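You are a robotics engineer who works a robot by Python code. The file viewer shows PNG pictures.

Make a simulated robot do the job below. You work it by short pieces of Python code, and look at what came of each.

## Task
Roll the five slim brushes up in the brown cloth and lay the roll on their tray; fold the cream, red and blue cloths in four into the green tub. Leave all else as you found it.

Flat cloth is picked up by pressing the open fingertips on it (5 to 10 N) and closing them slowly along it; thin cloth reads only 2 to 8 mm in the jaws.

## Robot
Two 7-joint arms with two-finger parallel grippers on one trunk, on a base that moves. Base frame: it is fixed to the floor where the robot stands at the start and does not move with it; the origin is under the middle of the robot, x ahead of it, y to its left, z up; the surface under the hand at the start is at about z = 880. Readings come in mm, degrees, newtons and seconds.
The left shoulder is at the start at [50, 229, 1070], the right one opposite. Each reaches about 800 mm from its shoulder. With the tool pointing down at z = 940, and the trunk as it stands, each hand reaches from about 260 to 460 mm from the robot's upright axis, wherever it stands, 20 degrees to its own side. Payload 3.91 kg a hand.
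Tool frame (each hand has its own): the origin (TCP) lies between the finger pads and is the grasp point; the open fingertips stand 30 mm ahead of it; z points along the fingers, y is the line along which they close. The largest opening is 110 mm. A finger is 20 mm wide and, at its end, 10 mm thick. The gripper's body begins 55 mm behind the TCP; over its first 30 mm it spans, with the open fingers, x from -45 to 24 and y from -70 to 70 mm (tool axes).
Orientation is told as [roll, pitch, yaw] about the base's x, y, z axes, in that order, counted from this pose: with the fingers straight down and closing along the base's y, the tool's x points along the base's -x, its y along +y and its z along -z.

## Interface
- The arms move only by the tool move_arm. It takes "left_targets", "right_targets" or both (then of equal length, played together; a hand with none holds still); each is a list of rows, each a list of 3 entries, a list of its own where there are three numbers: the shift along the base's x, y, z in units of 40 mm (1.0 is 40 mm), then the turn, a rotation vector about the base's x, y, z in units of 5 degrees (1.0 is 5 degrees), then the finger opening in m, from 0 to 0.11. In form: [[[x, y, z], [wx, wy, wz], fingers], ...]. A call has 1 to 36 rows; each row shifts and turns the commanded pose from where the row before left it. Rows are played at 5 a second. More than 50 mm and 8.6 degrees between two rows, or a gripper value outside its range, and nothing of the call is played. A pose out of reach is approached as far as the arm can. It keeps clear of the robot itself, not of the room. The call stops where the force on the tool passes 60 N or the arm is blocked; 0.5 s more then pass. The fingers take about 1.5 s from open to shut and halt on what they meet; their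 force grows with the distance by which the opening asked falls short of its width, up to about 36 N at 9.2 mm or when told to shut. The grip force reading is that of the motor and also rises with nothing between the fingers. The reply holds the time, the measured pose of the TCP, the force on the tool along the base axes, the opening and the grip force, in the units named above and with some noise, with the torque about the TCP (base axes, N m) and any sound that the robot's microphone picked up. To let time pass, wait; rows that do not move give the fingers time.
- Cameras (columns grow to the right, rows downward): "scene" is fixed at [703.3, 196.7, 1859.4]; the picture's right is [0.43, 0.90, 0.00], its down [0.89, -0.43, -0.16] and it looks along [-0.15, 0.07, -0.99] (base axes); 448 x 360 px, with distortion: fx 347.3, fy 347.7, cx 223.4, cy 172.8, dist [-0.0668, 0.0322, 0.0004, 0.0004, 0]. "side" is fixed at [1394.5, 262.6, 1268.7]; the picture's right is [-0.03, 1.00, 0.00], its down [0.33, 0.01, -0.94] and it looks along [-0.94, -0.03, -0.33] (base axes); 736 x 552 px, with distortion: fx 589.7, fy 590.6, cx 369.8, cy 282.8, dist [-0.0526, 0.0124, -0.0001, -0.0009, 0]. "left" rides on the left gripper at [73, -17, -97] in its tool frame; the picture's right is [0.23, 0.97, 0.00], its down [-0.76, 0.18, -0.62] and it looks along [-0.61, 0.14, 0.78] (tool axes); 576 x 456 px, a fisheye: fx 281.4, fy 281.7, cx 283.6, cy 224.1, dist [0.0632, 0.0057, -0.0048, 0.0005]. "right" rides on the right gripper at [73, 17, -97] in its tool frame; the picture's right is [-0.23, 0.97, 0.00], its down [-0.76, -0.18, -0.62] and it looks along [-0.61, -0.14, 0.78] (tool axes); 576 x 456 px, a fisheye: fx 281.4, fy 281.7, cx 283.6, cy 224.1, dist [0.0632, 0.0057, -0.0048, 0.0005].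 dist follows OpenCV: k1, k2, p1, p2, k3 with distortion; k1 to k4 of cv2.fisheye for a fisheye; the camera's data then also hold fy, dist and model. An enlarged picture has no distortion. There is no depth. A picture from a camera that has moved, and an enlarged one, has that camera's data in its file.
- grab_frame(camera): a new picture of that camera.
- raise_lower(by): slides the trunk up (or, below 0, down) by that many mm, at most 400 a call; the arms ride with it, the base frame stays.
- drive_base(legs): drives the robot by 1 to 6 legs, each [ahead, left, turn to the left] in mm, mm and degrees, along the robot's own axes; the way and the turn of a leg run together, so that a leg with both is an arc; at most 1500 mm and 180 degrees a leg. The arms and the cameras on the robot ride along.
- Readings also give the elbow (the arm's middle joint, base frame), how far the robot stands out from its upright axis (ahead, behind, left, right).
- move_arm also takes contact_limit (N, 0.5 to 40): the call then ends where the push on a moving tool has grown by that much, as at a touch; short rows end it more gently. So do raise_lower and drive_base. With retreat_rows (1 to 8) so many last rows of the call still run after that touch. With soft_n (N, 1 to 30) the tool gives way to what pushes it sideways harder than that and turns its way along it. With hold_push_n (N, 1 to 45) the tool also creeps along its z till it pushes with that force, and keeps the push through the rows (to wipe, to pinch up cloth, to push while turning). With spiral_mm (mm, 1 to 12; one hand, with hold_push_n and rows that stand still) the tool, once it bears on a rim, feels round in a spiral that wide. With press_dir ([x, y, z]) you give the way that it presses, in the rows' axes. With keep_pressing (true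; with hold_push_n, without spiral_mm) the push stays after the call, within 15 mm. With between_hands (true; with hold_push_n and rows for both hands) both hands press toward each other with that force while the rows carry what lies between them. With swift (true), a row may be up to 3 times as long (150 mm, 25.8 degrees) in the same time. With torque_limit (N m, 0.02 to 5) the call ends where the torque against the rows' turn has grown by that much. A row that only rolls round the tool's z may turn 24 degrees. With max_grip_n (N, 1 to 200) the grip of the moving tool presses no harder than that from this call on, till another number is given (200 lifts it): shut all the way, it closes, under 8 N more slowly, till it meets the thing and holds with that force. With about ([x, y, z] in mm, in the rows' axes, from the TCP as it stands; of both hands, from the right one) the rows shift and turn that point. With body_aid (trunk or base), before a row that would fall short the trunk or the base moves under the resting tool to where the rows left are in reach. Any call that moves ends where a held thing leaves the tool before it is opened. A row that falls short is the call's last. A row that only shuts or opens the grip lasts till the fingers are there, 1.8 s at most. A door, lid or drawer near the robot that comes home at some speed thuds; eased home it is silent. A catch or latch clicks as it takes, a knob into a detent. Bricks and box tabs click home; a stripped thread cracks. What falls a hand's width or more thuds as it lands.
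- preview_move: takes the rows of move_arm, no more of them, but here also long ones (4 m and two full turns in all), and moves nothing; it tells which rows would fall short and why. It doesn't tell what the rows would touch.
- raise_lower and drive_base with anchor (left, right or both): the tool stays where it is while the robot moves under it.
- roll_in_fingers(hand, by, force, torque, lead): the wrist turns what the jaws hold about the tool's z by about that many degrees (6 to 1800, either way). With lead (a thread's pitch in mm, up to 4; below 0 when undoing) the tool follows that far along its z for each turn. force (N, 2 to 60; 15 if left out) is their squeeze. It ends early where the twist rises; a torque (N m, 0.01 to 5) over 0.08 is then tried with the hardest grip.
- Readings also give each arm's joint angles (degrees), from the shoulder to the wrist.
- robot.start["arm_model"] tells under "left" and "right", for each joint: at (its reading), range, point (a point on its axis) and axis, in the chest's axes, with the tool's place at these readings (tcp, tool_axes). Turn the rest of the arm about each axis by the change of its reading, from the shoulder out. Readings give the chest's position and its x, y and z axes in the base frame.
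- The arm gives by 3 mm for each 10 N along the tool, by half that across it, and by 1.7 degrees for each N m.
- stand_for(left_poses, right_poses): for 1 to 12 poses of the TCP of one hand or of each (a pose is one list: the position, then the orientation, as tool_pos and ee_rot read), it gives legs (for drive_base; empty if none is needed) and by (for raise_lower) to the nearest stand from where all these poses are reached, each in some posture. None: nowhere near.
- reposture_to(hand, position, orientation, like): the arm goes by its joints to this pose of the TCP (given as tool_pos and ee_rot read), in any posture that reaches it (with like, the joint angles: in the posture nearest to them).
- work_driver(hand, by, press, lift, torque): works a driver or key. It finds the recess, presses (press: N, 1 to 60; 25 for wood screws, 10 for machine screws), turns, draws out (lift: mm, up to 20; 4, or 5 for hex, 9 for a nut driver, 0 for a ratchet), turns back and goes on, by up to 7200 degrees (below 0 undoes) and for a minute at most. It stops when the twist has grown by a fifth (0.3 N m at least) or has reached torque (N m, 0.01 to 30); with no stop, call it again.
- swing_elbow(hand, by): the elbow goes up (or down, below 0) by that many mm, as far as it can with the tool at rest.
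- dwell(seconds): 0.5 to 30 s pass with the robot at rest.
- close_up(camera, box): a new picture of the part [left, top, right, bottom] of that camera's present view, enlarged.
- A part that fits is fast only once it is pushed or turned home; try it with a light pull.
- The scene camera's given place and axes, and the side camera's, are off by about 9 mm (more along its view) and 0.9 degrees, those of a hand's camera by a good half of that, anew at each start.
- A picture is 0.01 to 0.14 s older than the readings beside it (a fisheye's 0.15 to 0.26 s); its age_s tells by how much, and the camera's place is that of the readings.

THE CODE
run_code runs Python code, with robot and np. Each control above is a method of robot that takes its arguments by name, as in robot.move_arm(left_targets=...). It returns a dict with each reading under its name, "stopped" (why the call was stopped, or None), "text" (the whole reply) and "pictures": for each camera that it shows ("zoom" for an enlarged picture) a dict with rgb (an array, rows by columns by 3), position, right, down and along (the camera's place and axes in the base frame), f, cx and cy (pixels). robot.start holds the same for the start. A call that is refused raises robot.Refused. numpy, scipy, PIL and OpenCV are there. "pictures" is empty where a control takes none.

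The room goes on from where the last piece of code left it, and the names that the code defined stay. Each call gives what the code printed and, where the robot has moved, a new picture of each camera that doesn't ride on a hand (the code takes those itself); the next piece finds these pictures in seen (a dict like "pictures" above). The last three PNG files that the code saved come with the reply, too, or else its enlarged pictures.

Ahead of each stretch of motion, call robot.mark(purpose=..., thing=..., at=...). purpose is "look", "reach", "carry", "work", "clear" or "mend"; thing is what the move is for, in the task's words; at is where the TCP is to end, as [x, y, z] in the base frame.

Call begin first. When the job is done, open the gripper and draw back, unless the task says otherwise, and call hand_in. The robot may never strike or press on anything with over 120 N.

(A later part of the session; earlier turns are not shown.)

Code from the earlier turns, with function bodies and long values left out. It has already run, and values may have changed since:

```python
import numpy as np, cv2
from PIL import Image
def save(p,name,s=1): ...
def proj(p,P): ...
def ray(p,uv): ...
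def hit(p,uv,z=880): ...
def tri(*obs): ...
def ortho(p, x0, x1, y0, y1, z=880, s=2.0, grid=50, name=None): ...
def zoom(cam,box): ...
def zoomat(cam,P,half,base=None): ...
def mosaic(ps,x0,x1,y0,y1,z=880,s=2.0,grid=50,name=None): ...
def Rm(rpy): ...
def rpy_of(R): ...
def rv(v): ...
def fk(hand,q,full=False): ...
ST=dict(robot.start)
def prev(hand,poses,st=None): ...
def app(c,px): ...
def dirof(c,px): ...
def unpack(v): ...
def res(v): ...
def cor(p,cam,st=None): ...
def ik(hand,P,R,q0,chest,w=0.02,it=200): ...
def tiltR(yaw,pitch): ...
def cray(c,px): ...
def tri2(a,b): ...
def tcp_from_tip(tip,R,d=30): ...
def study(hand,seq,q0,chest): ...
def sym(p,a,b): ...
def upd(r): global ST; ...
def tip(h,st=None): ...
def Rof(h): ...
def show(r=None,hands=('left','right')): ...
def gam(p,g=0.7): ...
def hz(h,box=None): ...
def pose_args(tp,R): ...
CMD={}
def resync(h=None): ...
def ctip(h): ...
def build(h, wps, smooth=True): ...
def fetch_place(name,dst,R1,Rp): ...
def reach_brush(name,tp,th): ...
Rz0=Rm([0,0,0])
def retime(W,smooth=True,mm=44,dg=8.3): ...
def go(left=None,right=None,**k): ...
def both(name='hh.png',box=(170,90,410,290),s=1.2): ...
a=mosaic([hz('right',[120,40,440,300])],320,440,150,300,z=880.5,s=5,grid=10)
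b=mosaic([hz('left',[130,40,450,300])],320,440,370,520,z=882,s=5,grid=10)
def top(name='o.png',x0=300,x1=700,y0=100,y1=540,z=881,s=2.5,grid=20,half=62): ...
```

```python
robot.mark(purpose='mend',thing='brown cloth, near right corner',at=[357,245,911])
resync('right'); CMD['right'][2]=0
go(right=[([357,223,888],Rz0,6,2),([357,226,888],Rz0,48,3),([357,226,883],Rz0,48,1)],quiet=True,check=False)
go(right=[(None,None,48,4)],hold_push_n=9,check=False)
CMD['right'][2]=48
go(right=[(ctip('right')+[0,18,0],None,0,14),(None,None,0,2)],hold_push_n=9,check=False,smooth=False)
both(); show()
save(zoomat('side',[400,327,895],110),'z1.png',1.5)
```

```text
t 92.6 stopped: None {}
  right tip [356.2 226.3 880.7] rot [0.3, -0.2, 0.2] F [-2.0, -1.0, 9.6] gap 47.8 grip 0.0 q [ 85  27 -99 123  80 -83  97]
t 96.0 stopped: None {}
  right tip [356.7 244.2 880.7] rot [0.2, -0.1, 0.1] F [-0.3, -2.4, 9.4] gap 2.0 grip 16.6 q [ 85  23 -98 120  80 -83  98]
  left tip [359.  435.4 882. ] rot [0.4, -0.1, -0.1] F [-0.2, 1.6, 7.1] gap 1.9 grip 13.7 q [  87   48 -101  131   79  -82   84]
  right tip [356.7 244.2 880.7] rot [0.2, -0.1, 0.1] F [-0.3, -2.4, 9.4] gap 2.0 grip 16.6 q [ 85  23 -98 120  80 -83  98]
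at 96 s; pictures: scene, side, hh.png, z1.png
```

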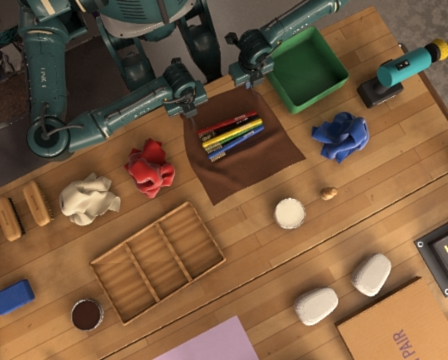

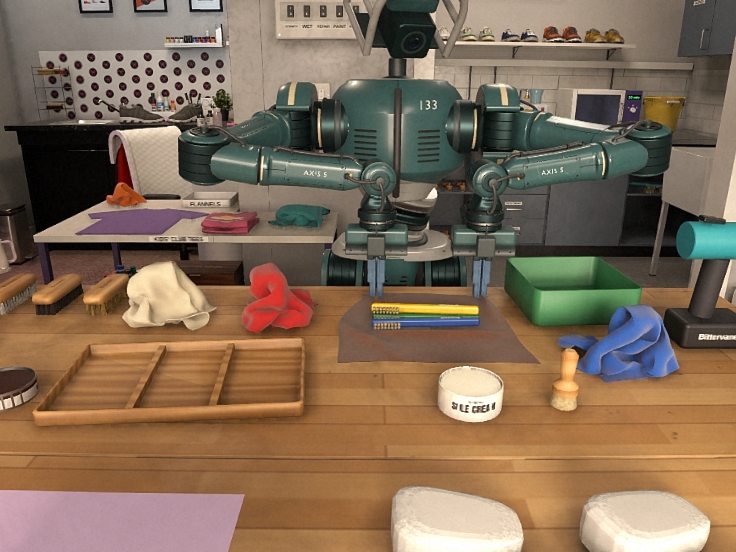

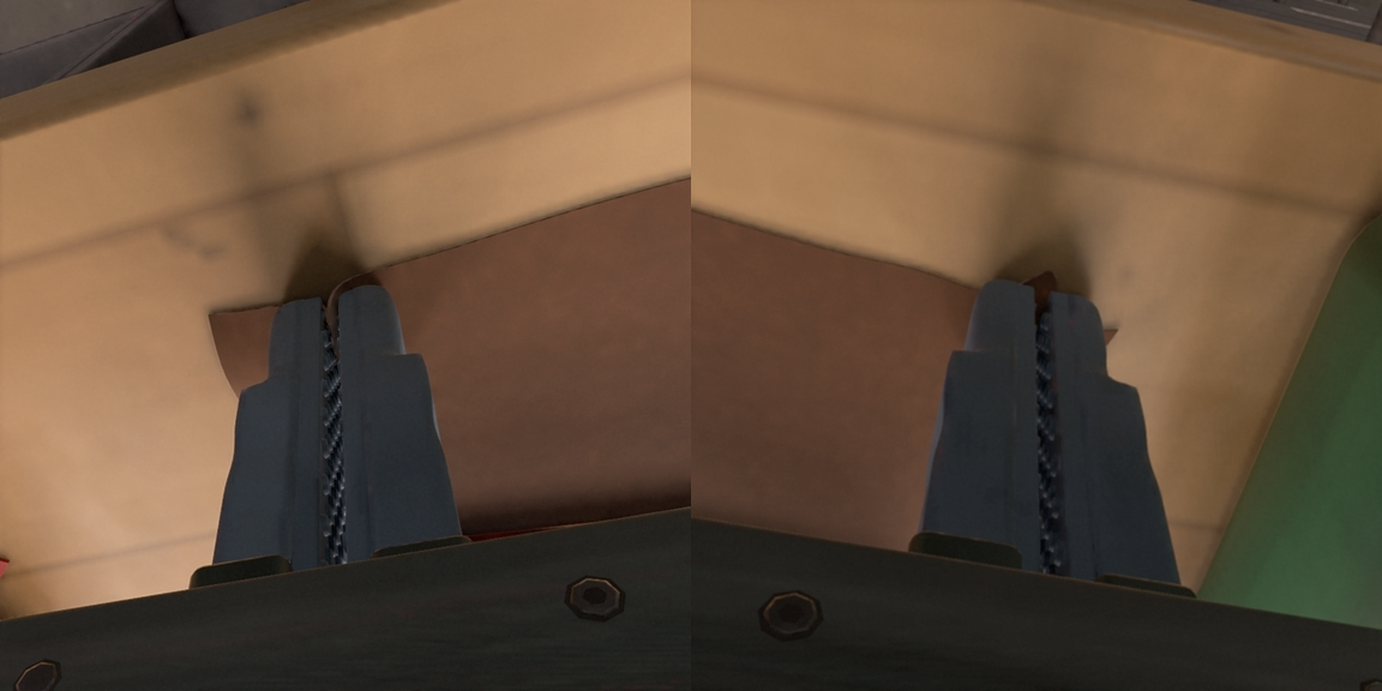

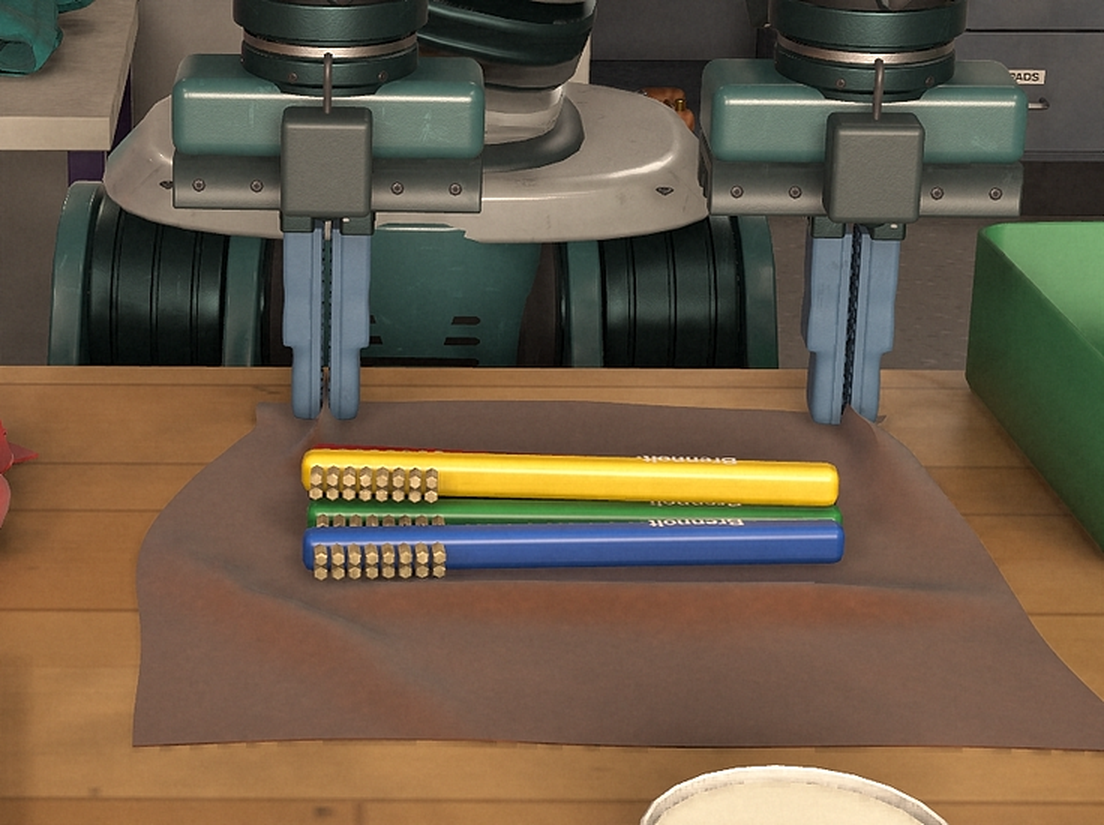

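```python
robot.mark(purpose='work',thing='roll the brushes up in the brown cloth',at=[470,340,995])
resync(); CMD['left'][2]=0; CMD['right'][2]=0
def pair(seq,yl,yr,dzl=1.3,yawl=0,yawr=0,g=None):
    L=[];Rr=[]
    for x,z,pt,n in seq:
        L.append(([x+1,yl,z+dzl],tiltR(yawl,pt),g,n)); Rr.append(([x-1,yr,z],tiltR(yawr,pt),g,n))
    return dict(left=L,right=Rr)
go(**pair([(366,905,0,3),(405,945,6,5),(462,968,16,7)],434.5,243))
both(box=(130,60,450,320));
save(zoomat('side',[470,327,925],110),'z1.png',1.5)
top(x0=340,x1=660,y0=150,y1=510,z=890);
```

```text
t 99.5 stopped: None {}
  left tip [462.3 434.8 967. ] rot [-0.1, 15.9, 0.0] F [-0.8, 0.2, 0.2] gap 1.9 grip 13.3 q [ 94  37 -93  95 106 -97  59]
  right tip [461.  243.1 964.4] rot [-0.2, 16.0, 0.2] F [-0.1, 0.4, -0.3] gap 2.0 grip 17.0 q [ 89  18 -88  86 104 -98  69]
at 101 s; pictures: scene, side, hh.png, z1.png, o.png
```

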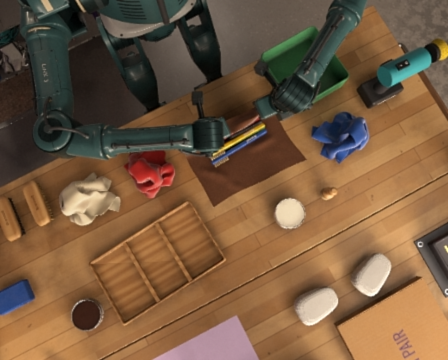

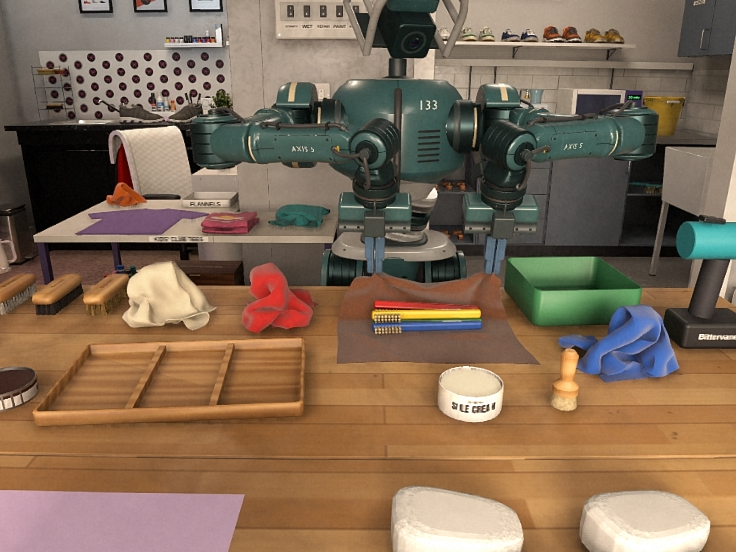

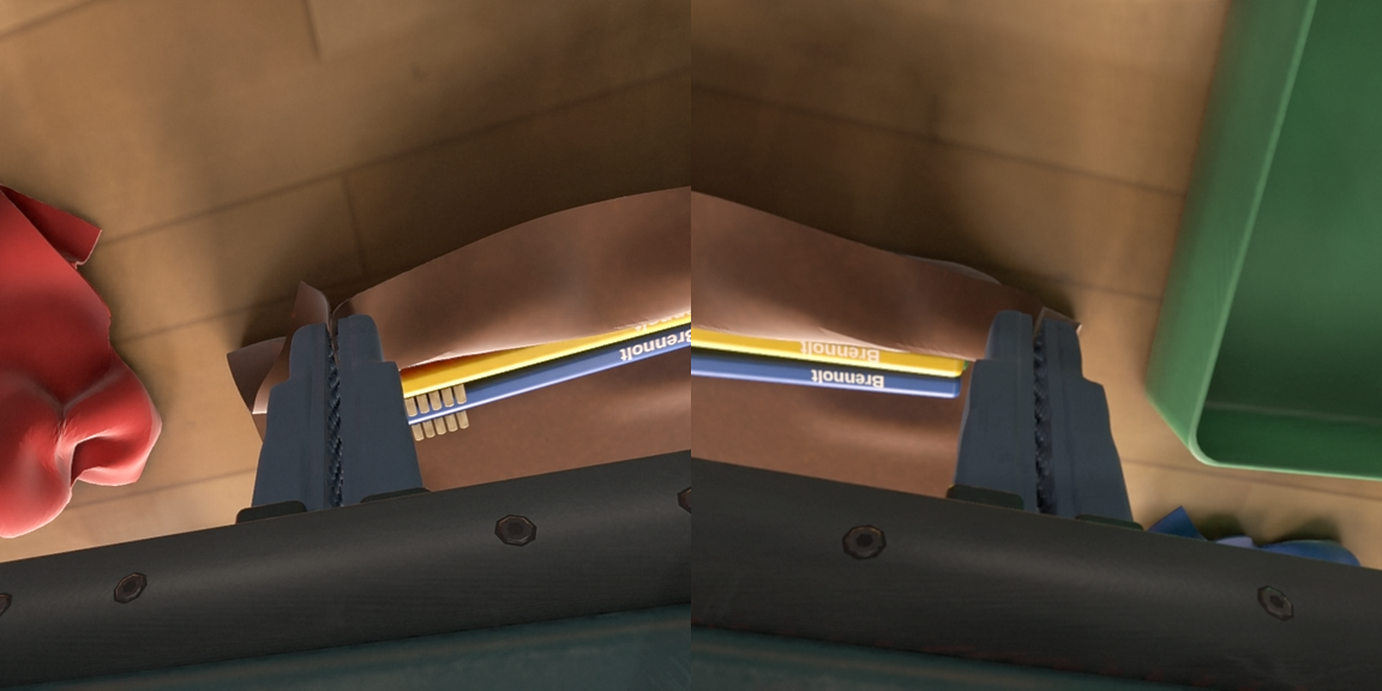

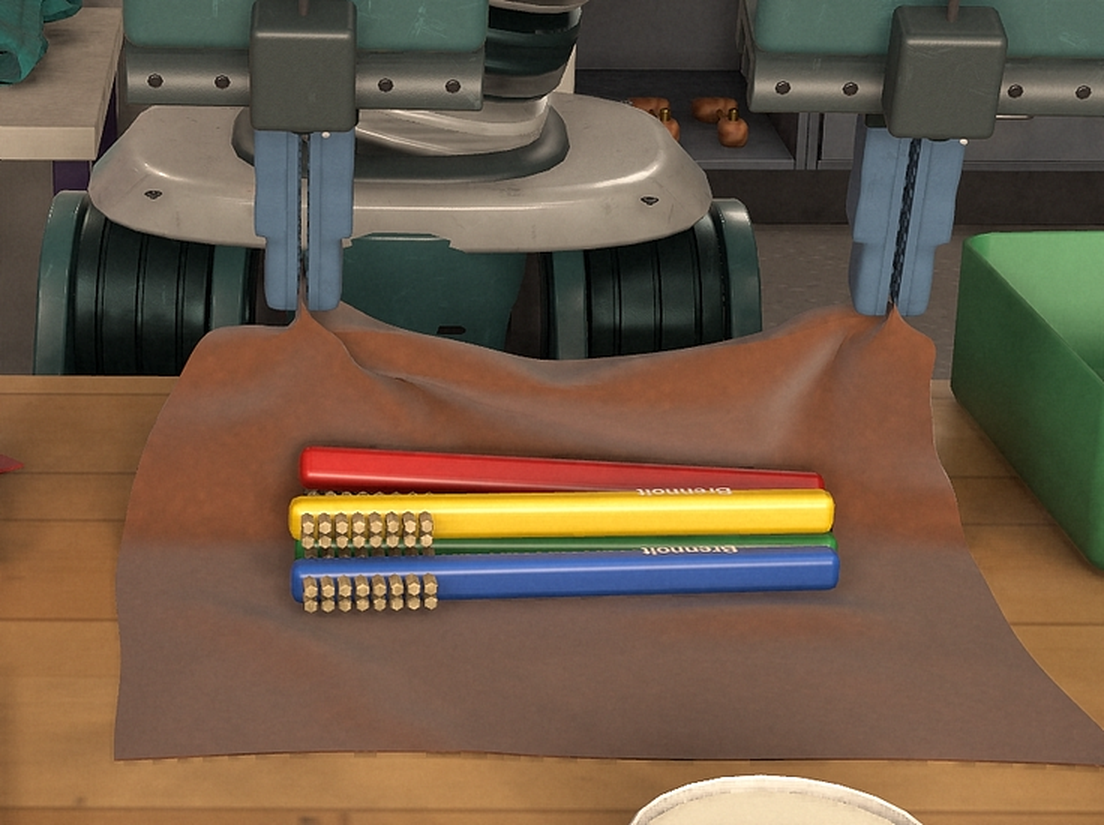

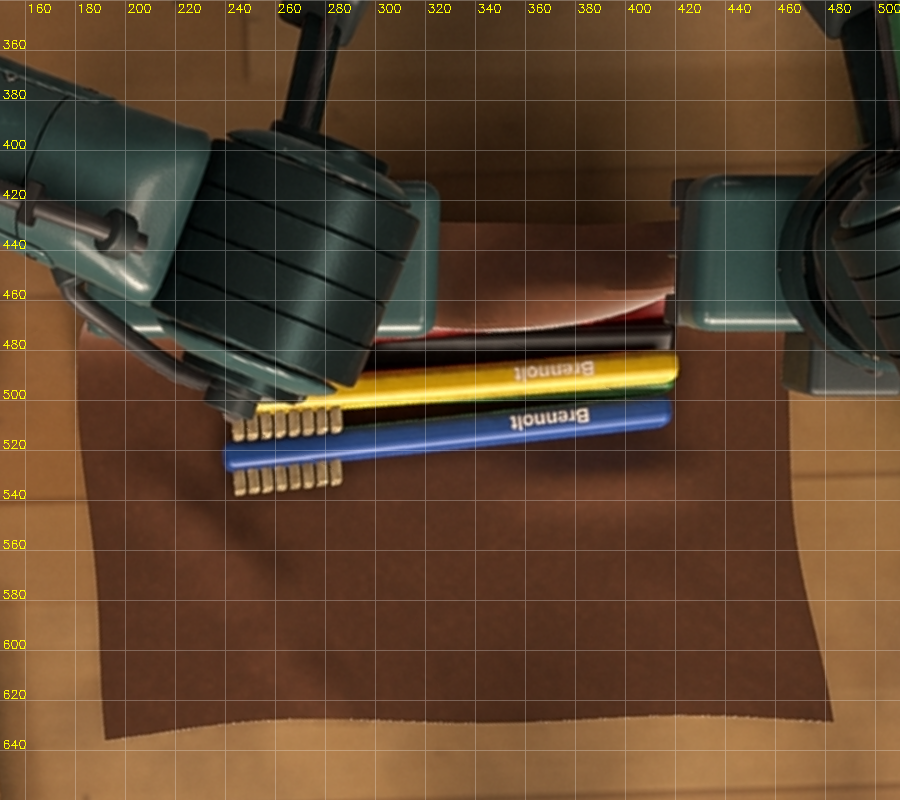

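```python
resync(); CMD['left'][2]=0; CMD['right'][2]=0
go(left=[([495,437,955],tiltR(0,22),0,4),([522,438,930],tiltR(0,26),0,4)],right=[([497,240,953],tiltR(0,22),0,4),([528,239,930],tiltR(0,26),0,4)])
both(box=(130,60,450,320));
save(zoomat('side',[500,327,915],110),'z1.png',1.5)
top(x0=380,x1=660,y0=150,y1=510,z=890);
```

```text
t 102.6 stopped: None {}
  left tip [521.5 437.9 929.7] rot [-0.3, 26.3, 0.1] F [-0.5, 0.3, 0.4] gap 1.9 grip 12.9 q [  88   24  -94   64  108 -104   42]
  right tip [528.2 239.4 929.6] rot [0.2, 26.0, -0.2] F [-0.1, 0.5, 0.0] gap 2.0 grip 16.8 q [  86    5  -90   50  106 -105   47]
at 103 s; pictures: scene, side, hh.png, z1.png, o.png
```

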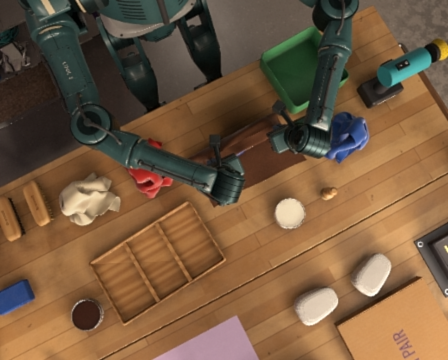

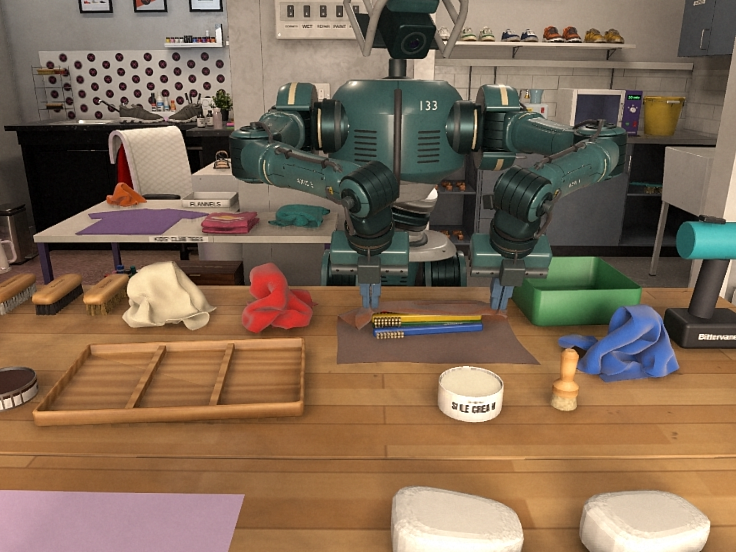

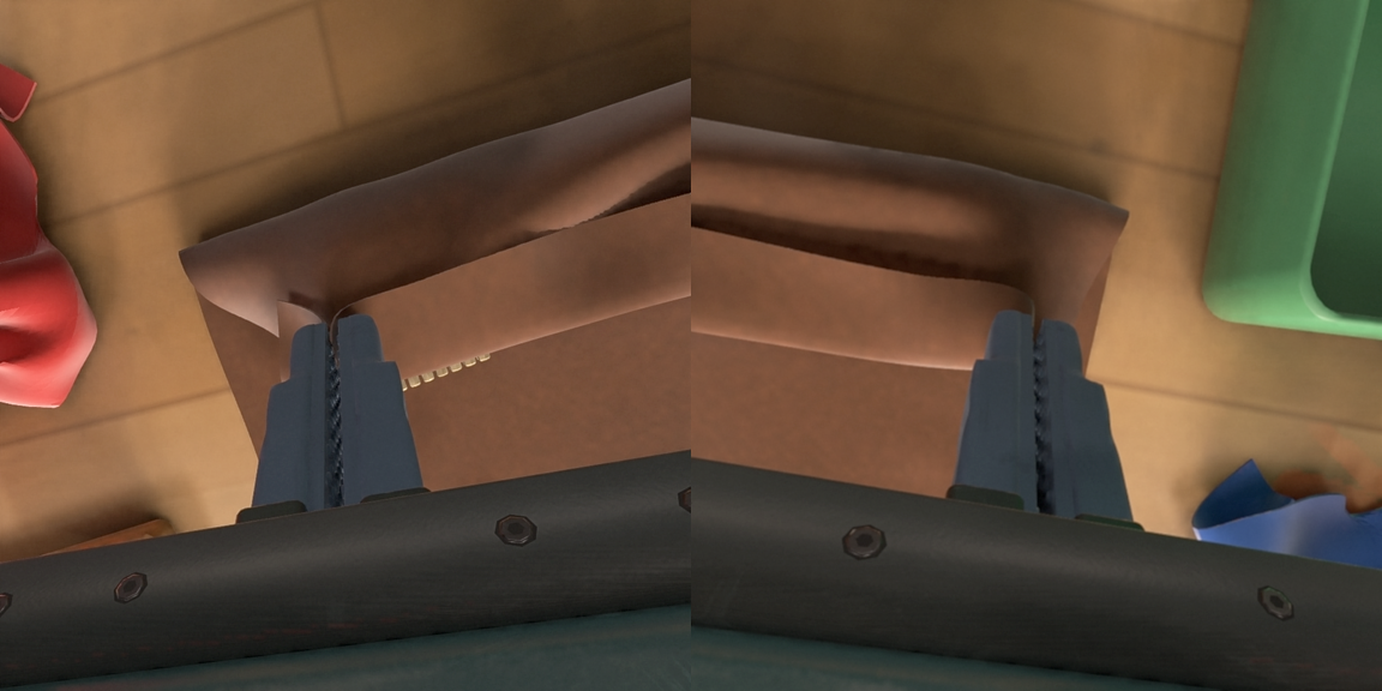

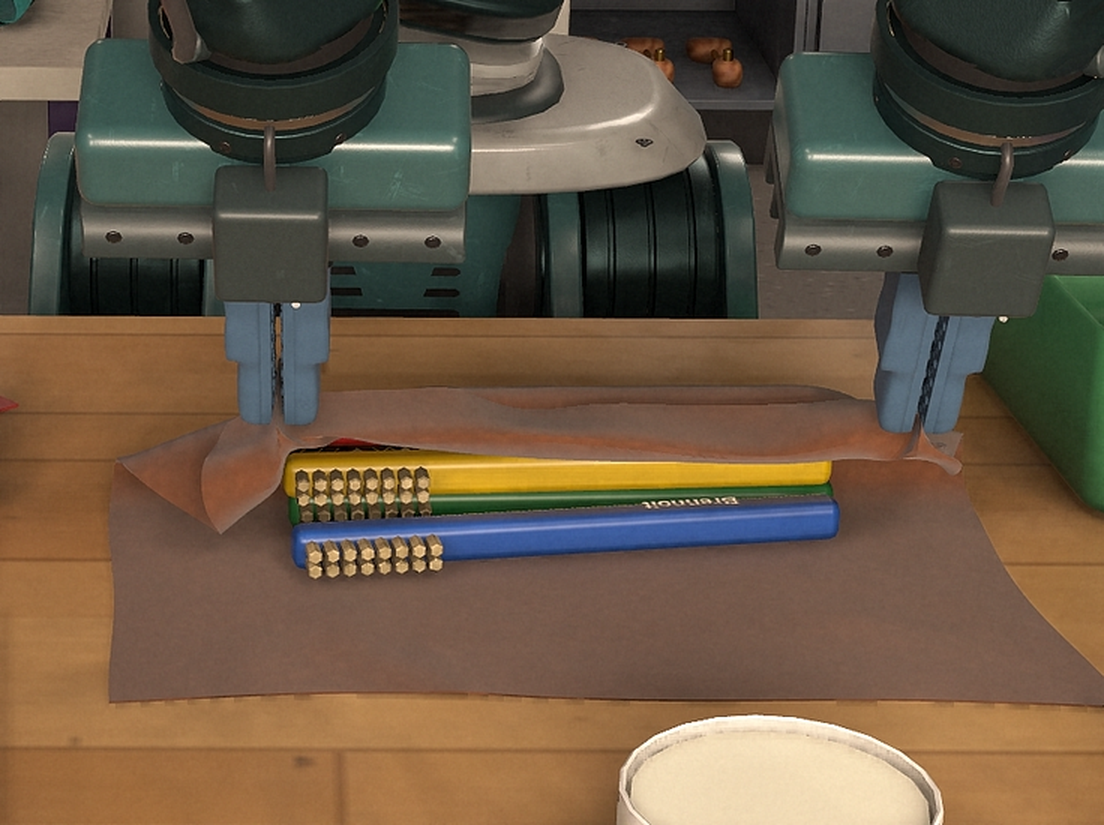

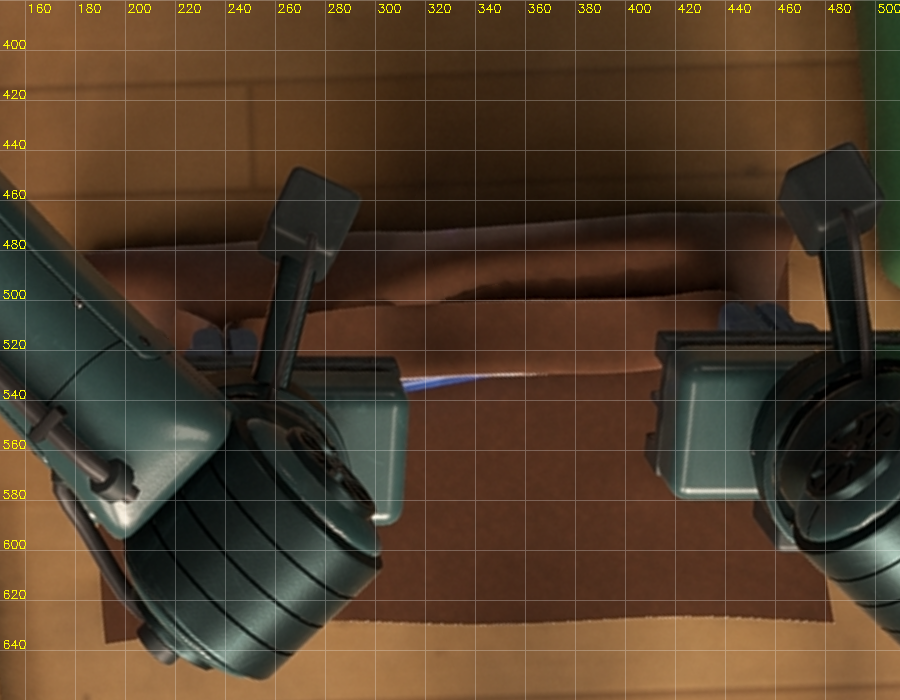

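```python
resync(); CMD['left'][2]=0; CMD['right'][2]=0
go(left=[([527,438,921],tiltR(0,30),0,3),(None,None,22,2),([545,440,965],tiltR(-8,20),30,3)],right=[([533,239,923],tiltR(0,29),0,3),(None,None,22,2),([548,237,965],tiltR(8,20),30,3)])
both(box=(130,60,450,320));
save(zoomat('side',[500,327,915],110),'z1.png',1.5)
top(x0=380,x1=660,y0=150,y1=510,z=890);
```

```text
t 105.3 stopped: None {}
  left tip [545.9 440.2 965.2] rot [-2.6, 19.8, -8.3] F [-0.8, 0.3, 0.5] gap 29.8 grip 0.0 q [  92   24  -94   64  106 -104   34]
  right tip [548.1 236.8 966.2] rot [2.7, 19.7, 8.5] F [-0.1, 0.4, -0.7] gap 29.6 grip 0.0 q [  90    6  -88   52  103 -105   40]
at 105 s; pictures: scene, side, hh.png, z1.png, o.png
```

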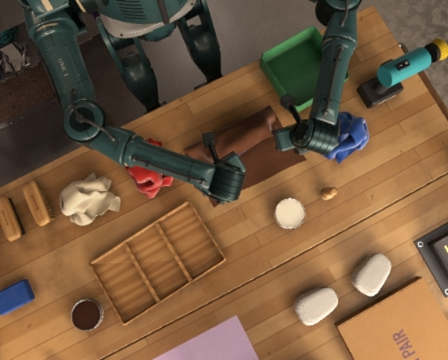

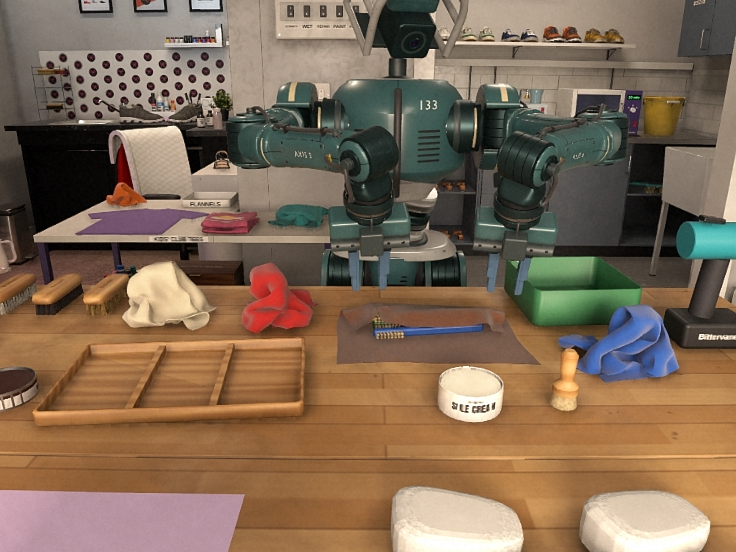

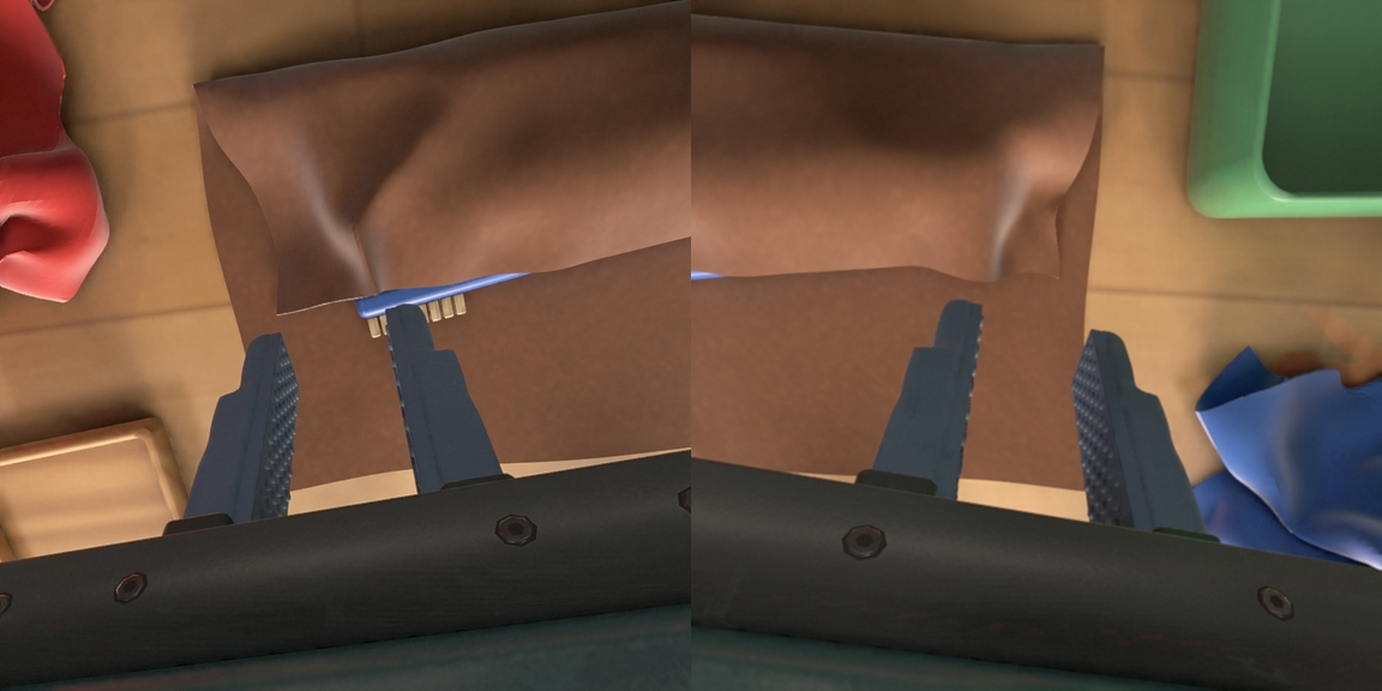

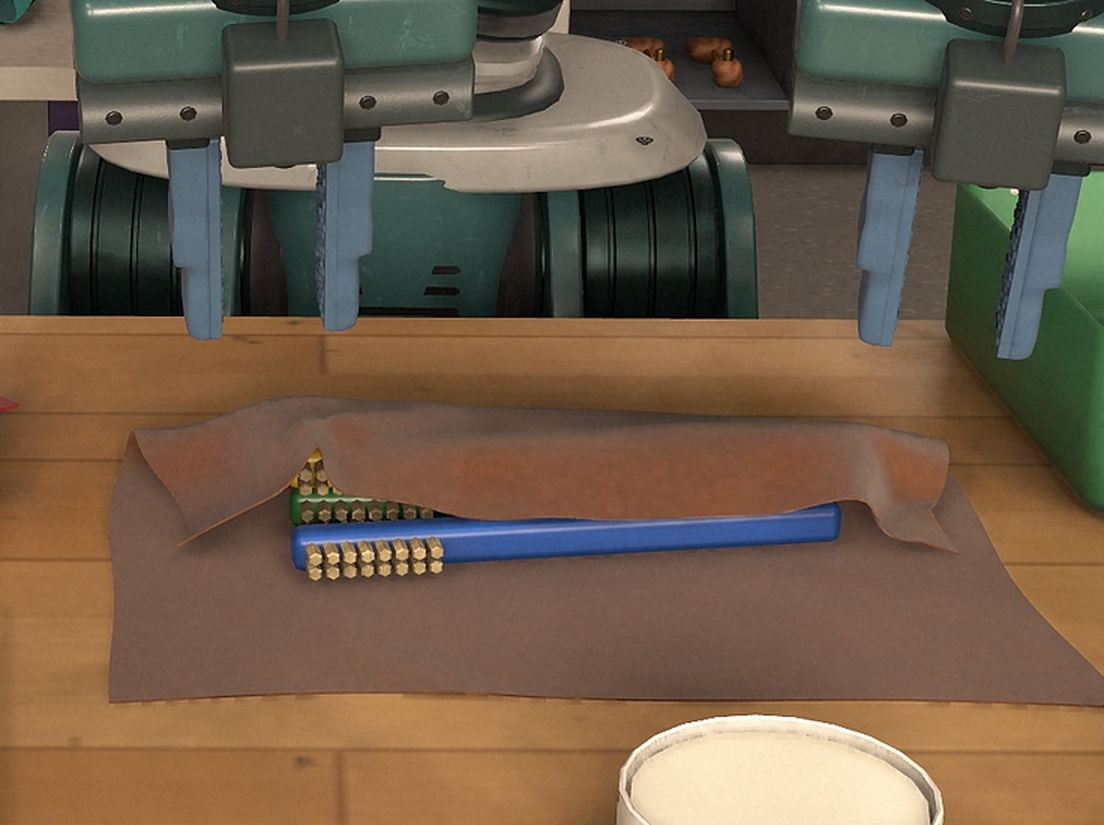

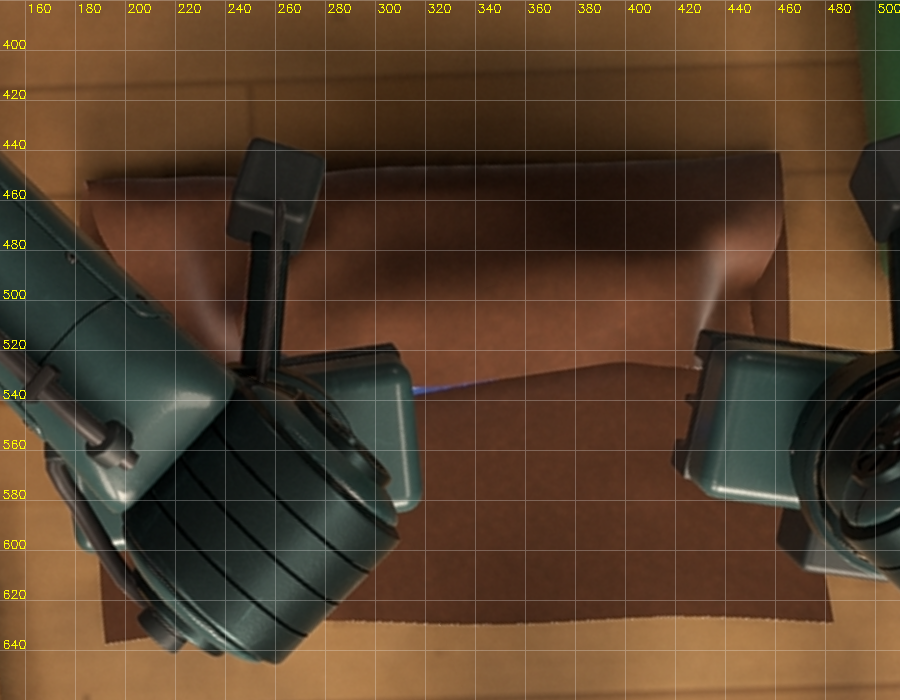

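```python
resync(); CMD['left'][2]=30; CMD['right'][2]=30
robot.mark(purpose='reach',thing='brown cloth with the brushes',at=[493,352,914])
RL=tiltR(-90,0); RR=tiltR(90,0)
L=[([505,432,968],tiltR(-75,4),100,8),([491,409,935],RL,110,4),([491,409,892],RL,110,4)]
Rr=[([510,268,968],tiltR(75,4),100,8),([497,298,935],RR,110,4),([497,298,891],RR,110,4)]
go(left=L,right=Rr,dry=True)
```

```text
PREVIEW rows 19 max step 14 mm 7.6 deg: every row is in reach
at 105 s; pictures: scene, side
```

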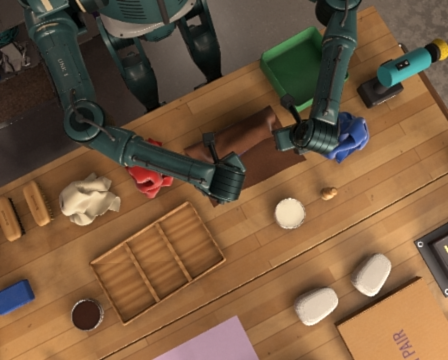

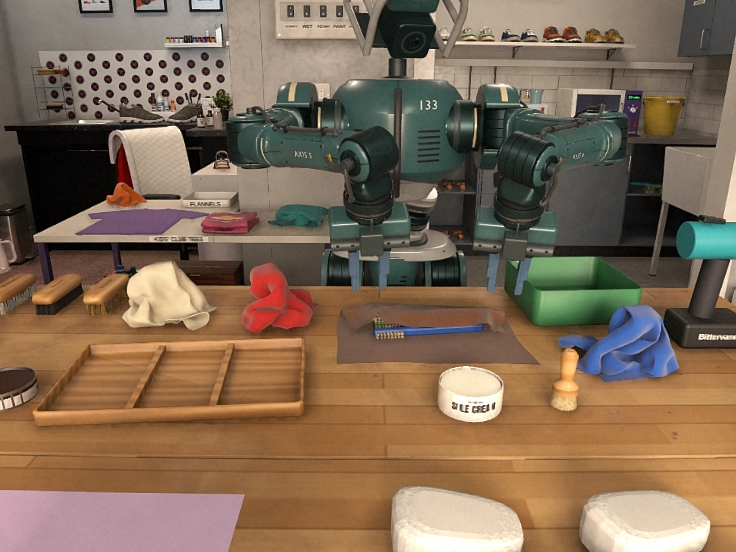

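```python
def RLp(pt,lean=5,yaw=0): return rv([0,0,yaw])@rv([0,pt,0])@rv([-lean,0,0])@Rm([0,0,-90])
def RRp(pt,lean=5,yaw=0): return rv([0,0,yaw])@rv([0,pt,0])@rv([lean,0,0])@Rm([0,0,90])
print(RLp(0)[:,2],RRp(0)[:,2])
L=[([505,432,968],tiltR(-75,4),100,8),([491,410,935],RLp(0),110,4),([491,408,892],RLp(0),110,4)]
Rr=[([510,268,968],tiltR(75,4),100,8),([497,296,935],RRp(0),110,4),([497,299,891],RRp(0),110,4)]
go(left=L,right=Rr)
both(box=(90,40,490,340));
save(zoomat('side',[500,327,935],110),'z1.png',1.5)
```

```text
[ 0.  -0.1 -1. ] [ 0.   0.1 -1. ]
t 109.6 stopped: None {}
  left tip [490.7 408.2 892.7] rot [-0.1, -4.9, -90.2] F [-0.8, 0.5, 0.3] gap 110.0 grip 0.0 q [ 84  39 -92 102  86 -81 -27]
  right tip [496.7 298.9 890.1] rot [0.1, -4.7, 90.0] F [0.2, 0.1, 0.1] gap 110.0 grip 0.0 q [ 83  13 -91  86  85 -82 -17]
at 110 s; pictures: scene, side, hh.png, z1.png
```

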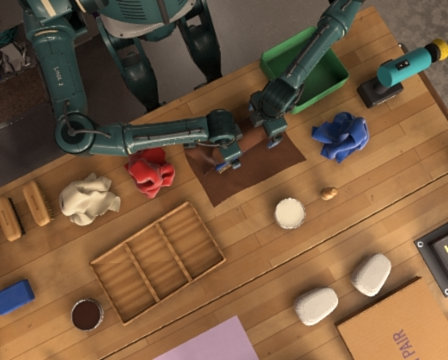

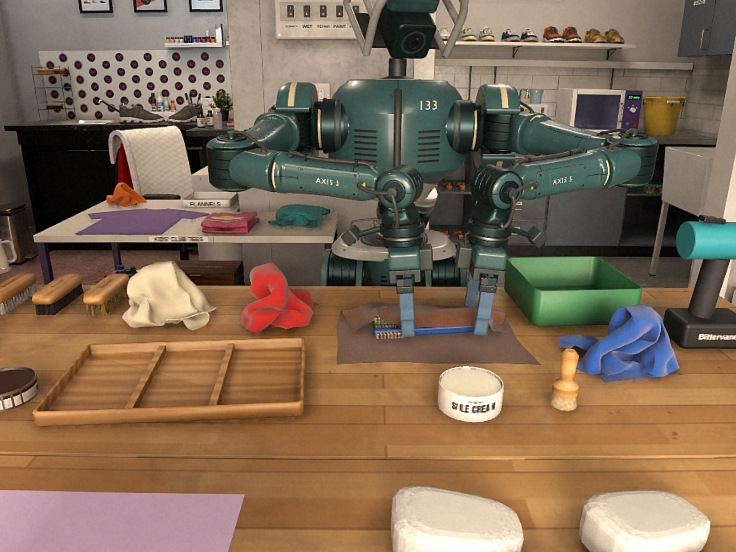

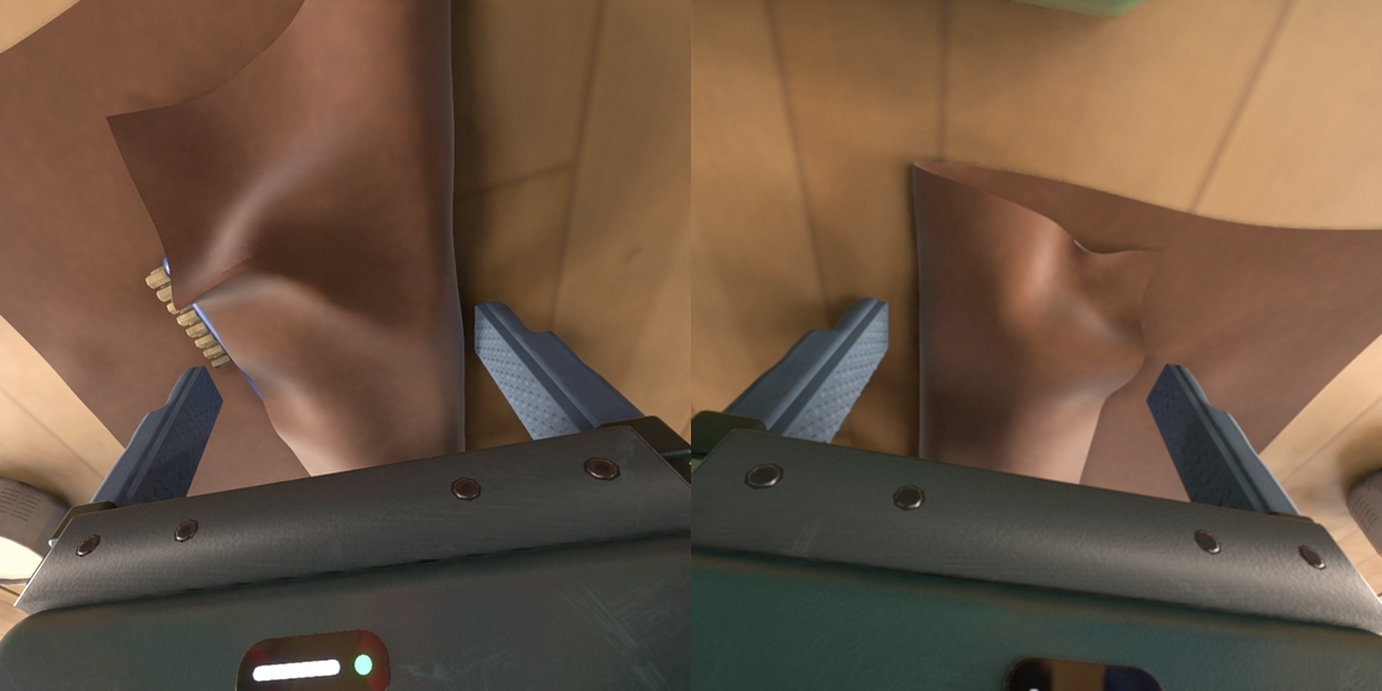

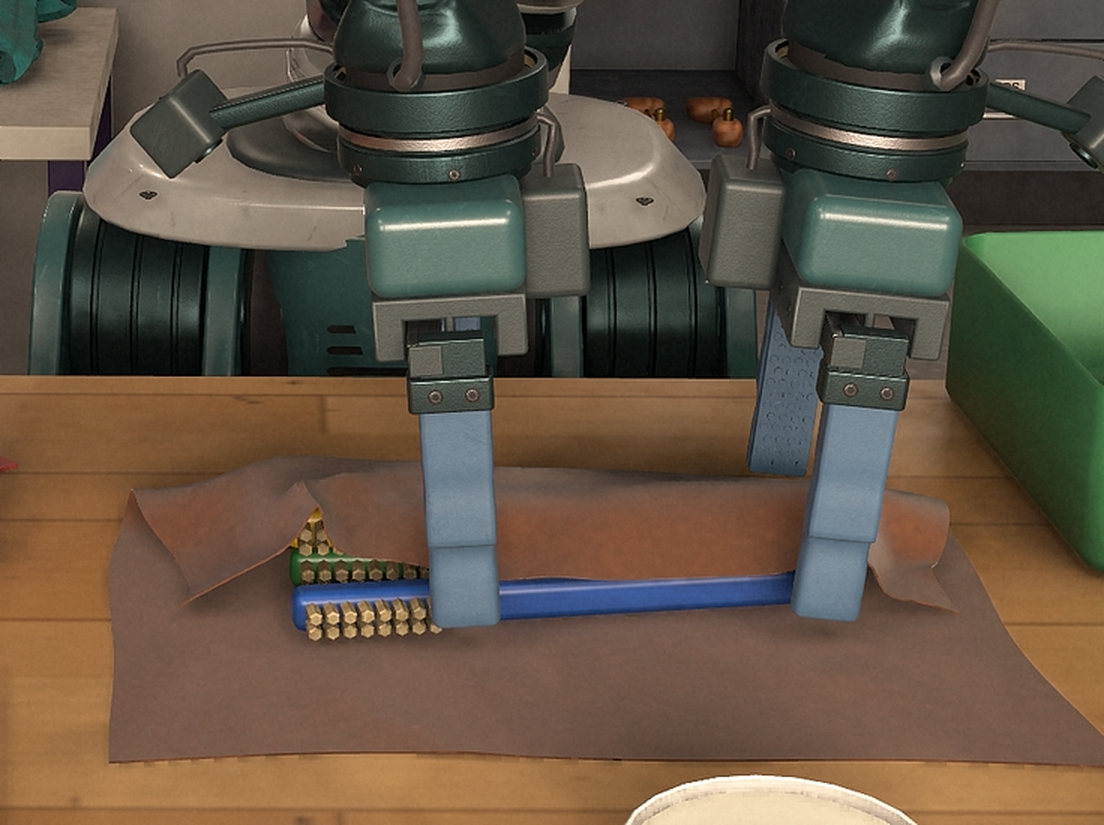

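```python
resync(); CMD['left'][2]=110; CMD['right'][2]=110
robot.mark(purpose='work',thing='roll the brushes up in the brown cloth',at=[473,353,914])
go(left=[([492,405,885.5],RLp(0),108,2),([472,405,885.5],RLp(0),62,9)],right=[([497,301,884],RRp(0),108,2),([476,301,884],RRp(0),62,9)],smooth=False,max_grip_n=12)
both(box=(90,40,490,340));
save(zoomat('side',[480,327,925],100),'z1.png',1.5)
```

```text
t 112.3 stopped: None {}
  left tip [472.1 404.6 884.8] rot [0.4, -5.1, -90.1] F [-0.8, 0.2, 0.4] gap 77.0 grip 0.0 q [ 83  40 -93 106  84 -79 -23]
  right tip [476.9 300.6 884. ] rot [-0.2, -5.0, 89.9] F [0.3, 0.1, 0.0] gap 77.9 grip 0.0 q [ 82  14 -92  91  83 -82 -13]
at 113 s; pictures: scene, side, hh.png, z1.png
```

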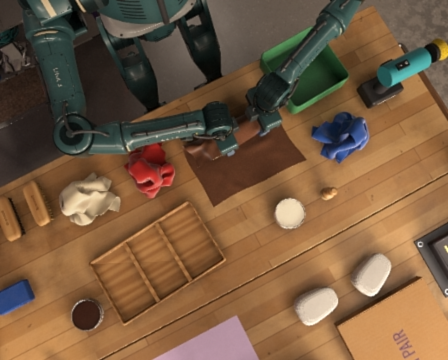

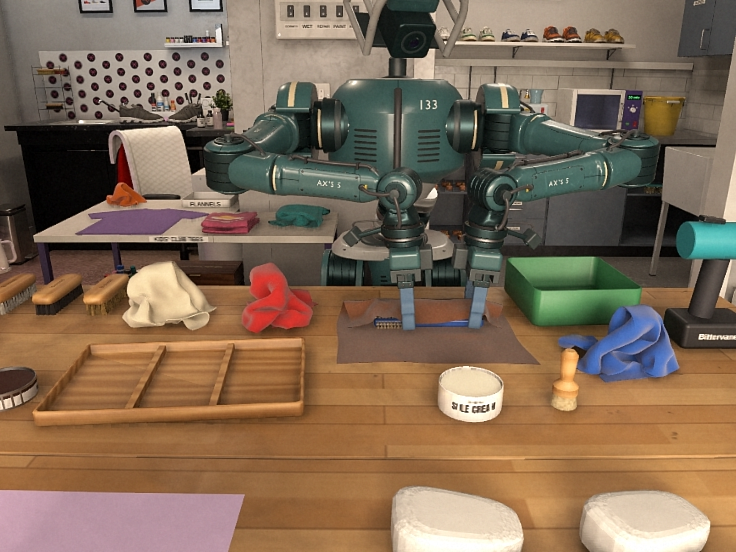

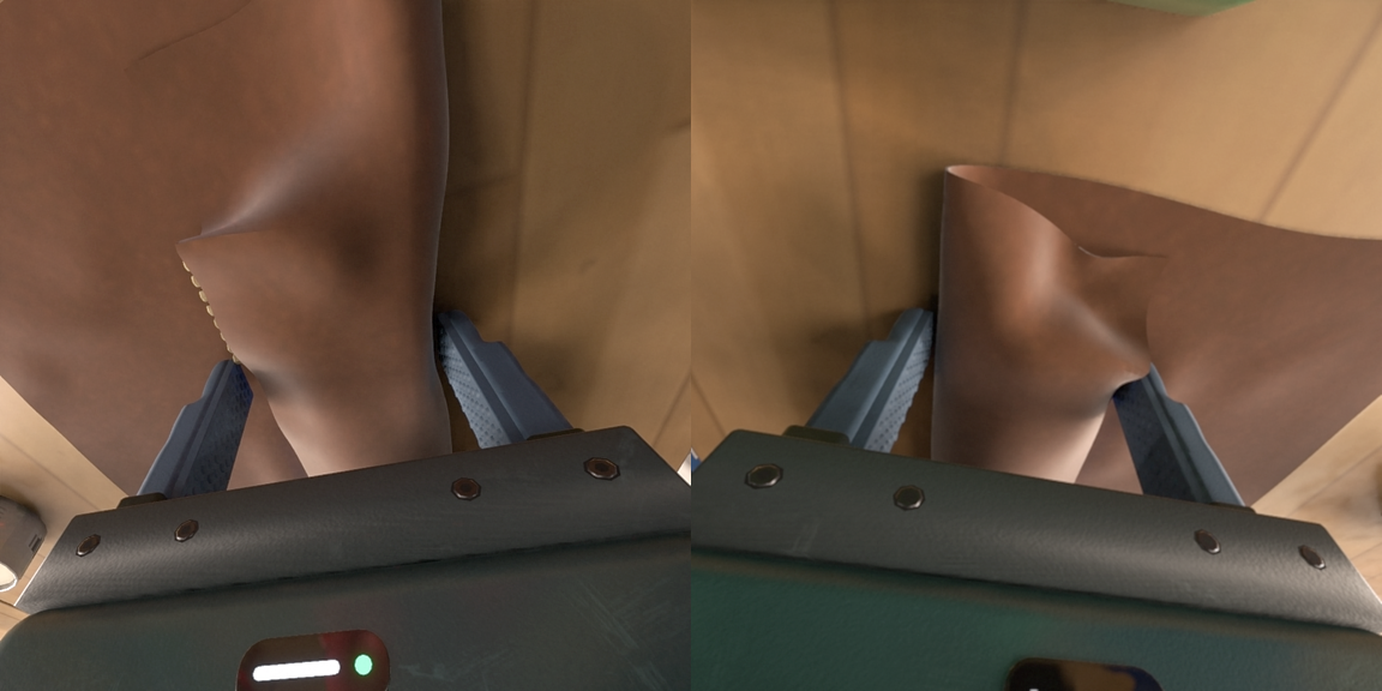

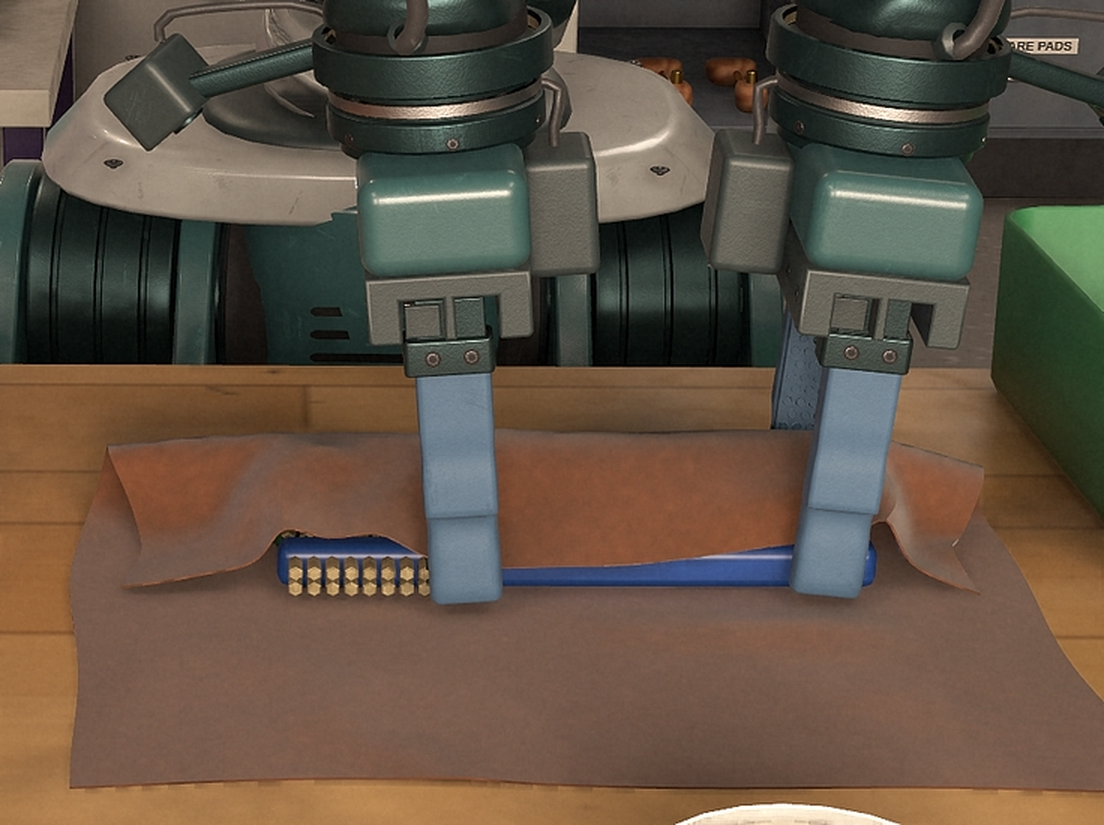

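```python
show()
resync(); CMD['left'][2]=ST['left_finger_gap']; CMD['right'][2]=ST['right_finger_gap']
go(left=[([466,405,885],RLp(0),56,6),(None,None,56,2)],right=[([467,301,884],RRp(0),56,6),(None,None,56,2)],smooth=False)
both(box=(90,40,490,340));
save(zoomat('side',[480,327,925],100),'z1.png',1.5)
```

```text
left tip [472.1 404.6 884.8] rot [0.4, -5.1, -90.1] F [-0.8, 0.2, 0.4] gap 77.0 grip 0.0 q [ 83  40 -93 106  84 -79 -23]
  right tip [476.9 300.6 884. ] rot [-0.2, -5.0, 89.9] F [0.3, 0.1, 0.0] gap 77.9 grip 0.0 q [ 82  14 -92  91  83 -82 -13]
t 115.7 stopped: None {}
  left tip [466.1 405.2 884.7] rot [-0.4, -5.1, -89.9] F [0.0, 0.4, 0.1] gap 55.8 grip 1.1 q [ 83  40 -93 107  85 -80 -23]
  right tip [466.7 301.6 883.7] rot [0.2, -5.1, 90.5] F [-0.4, 0.0, -0.2] gap 70.6 grip 9.8 q [ 82  14 -92  93  83 -82 -12]
at 117 s; pictures: scene, side, hh.png, z1.png
```

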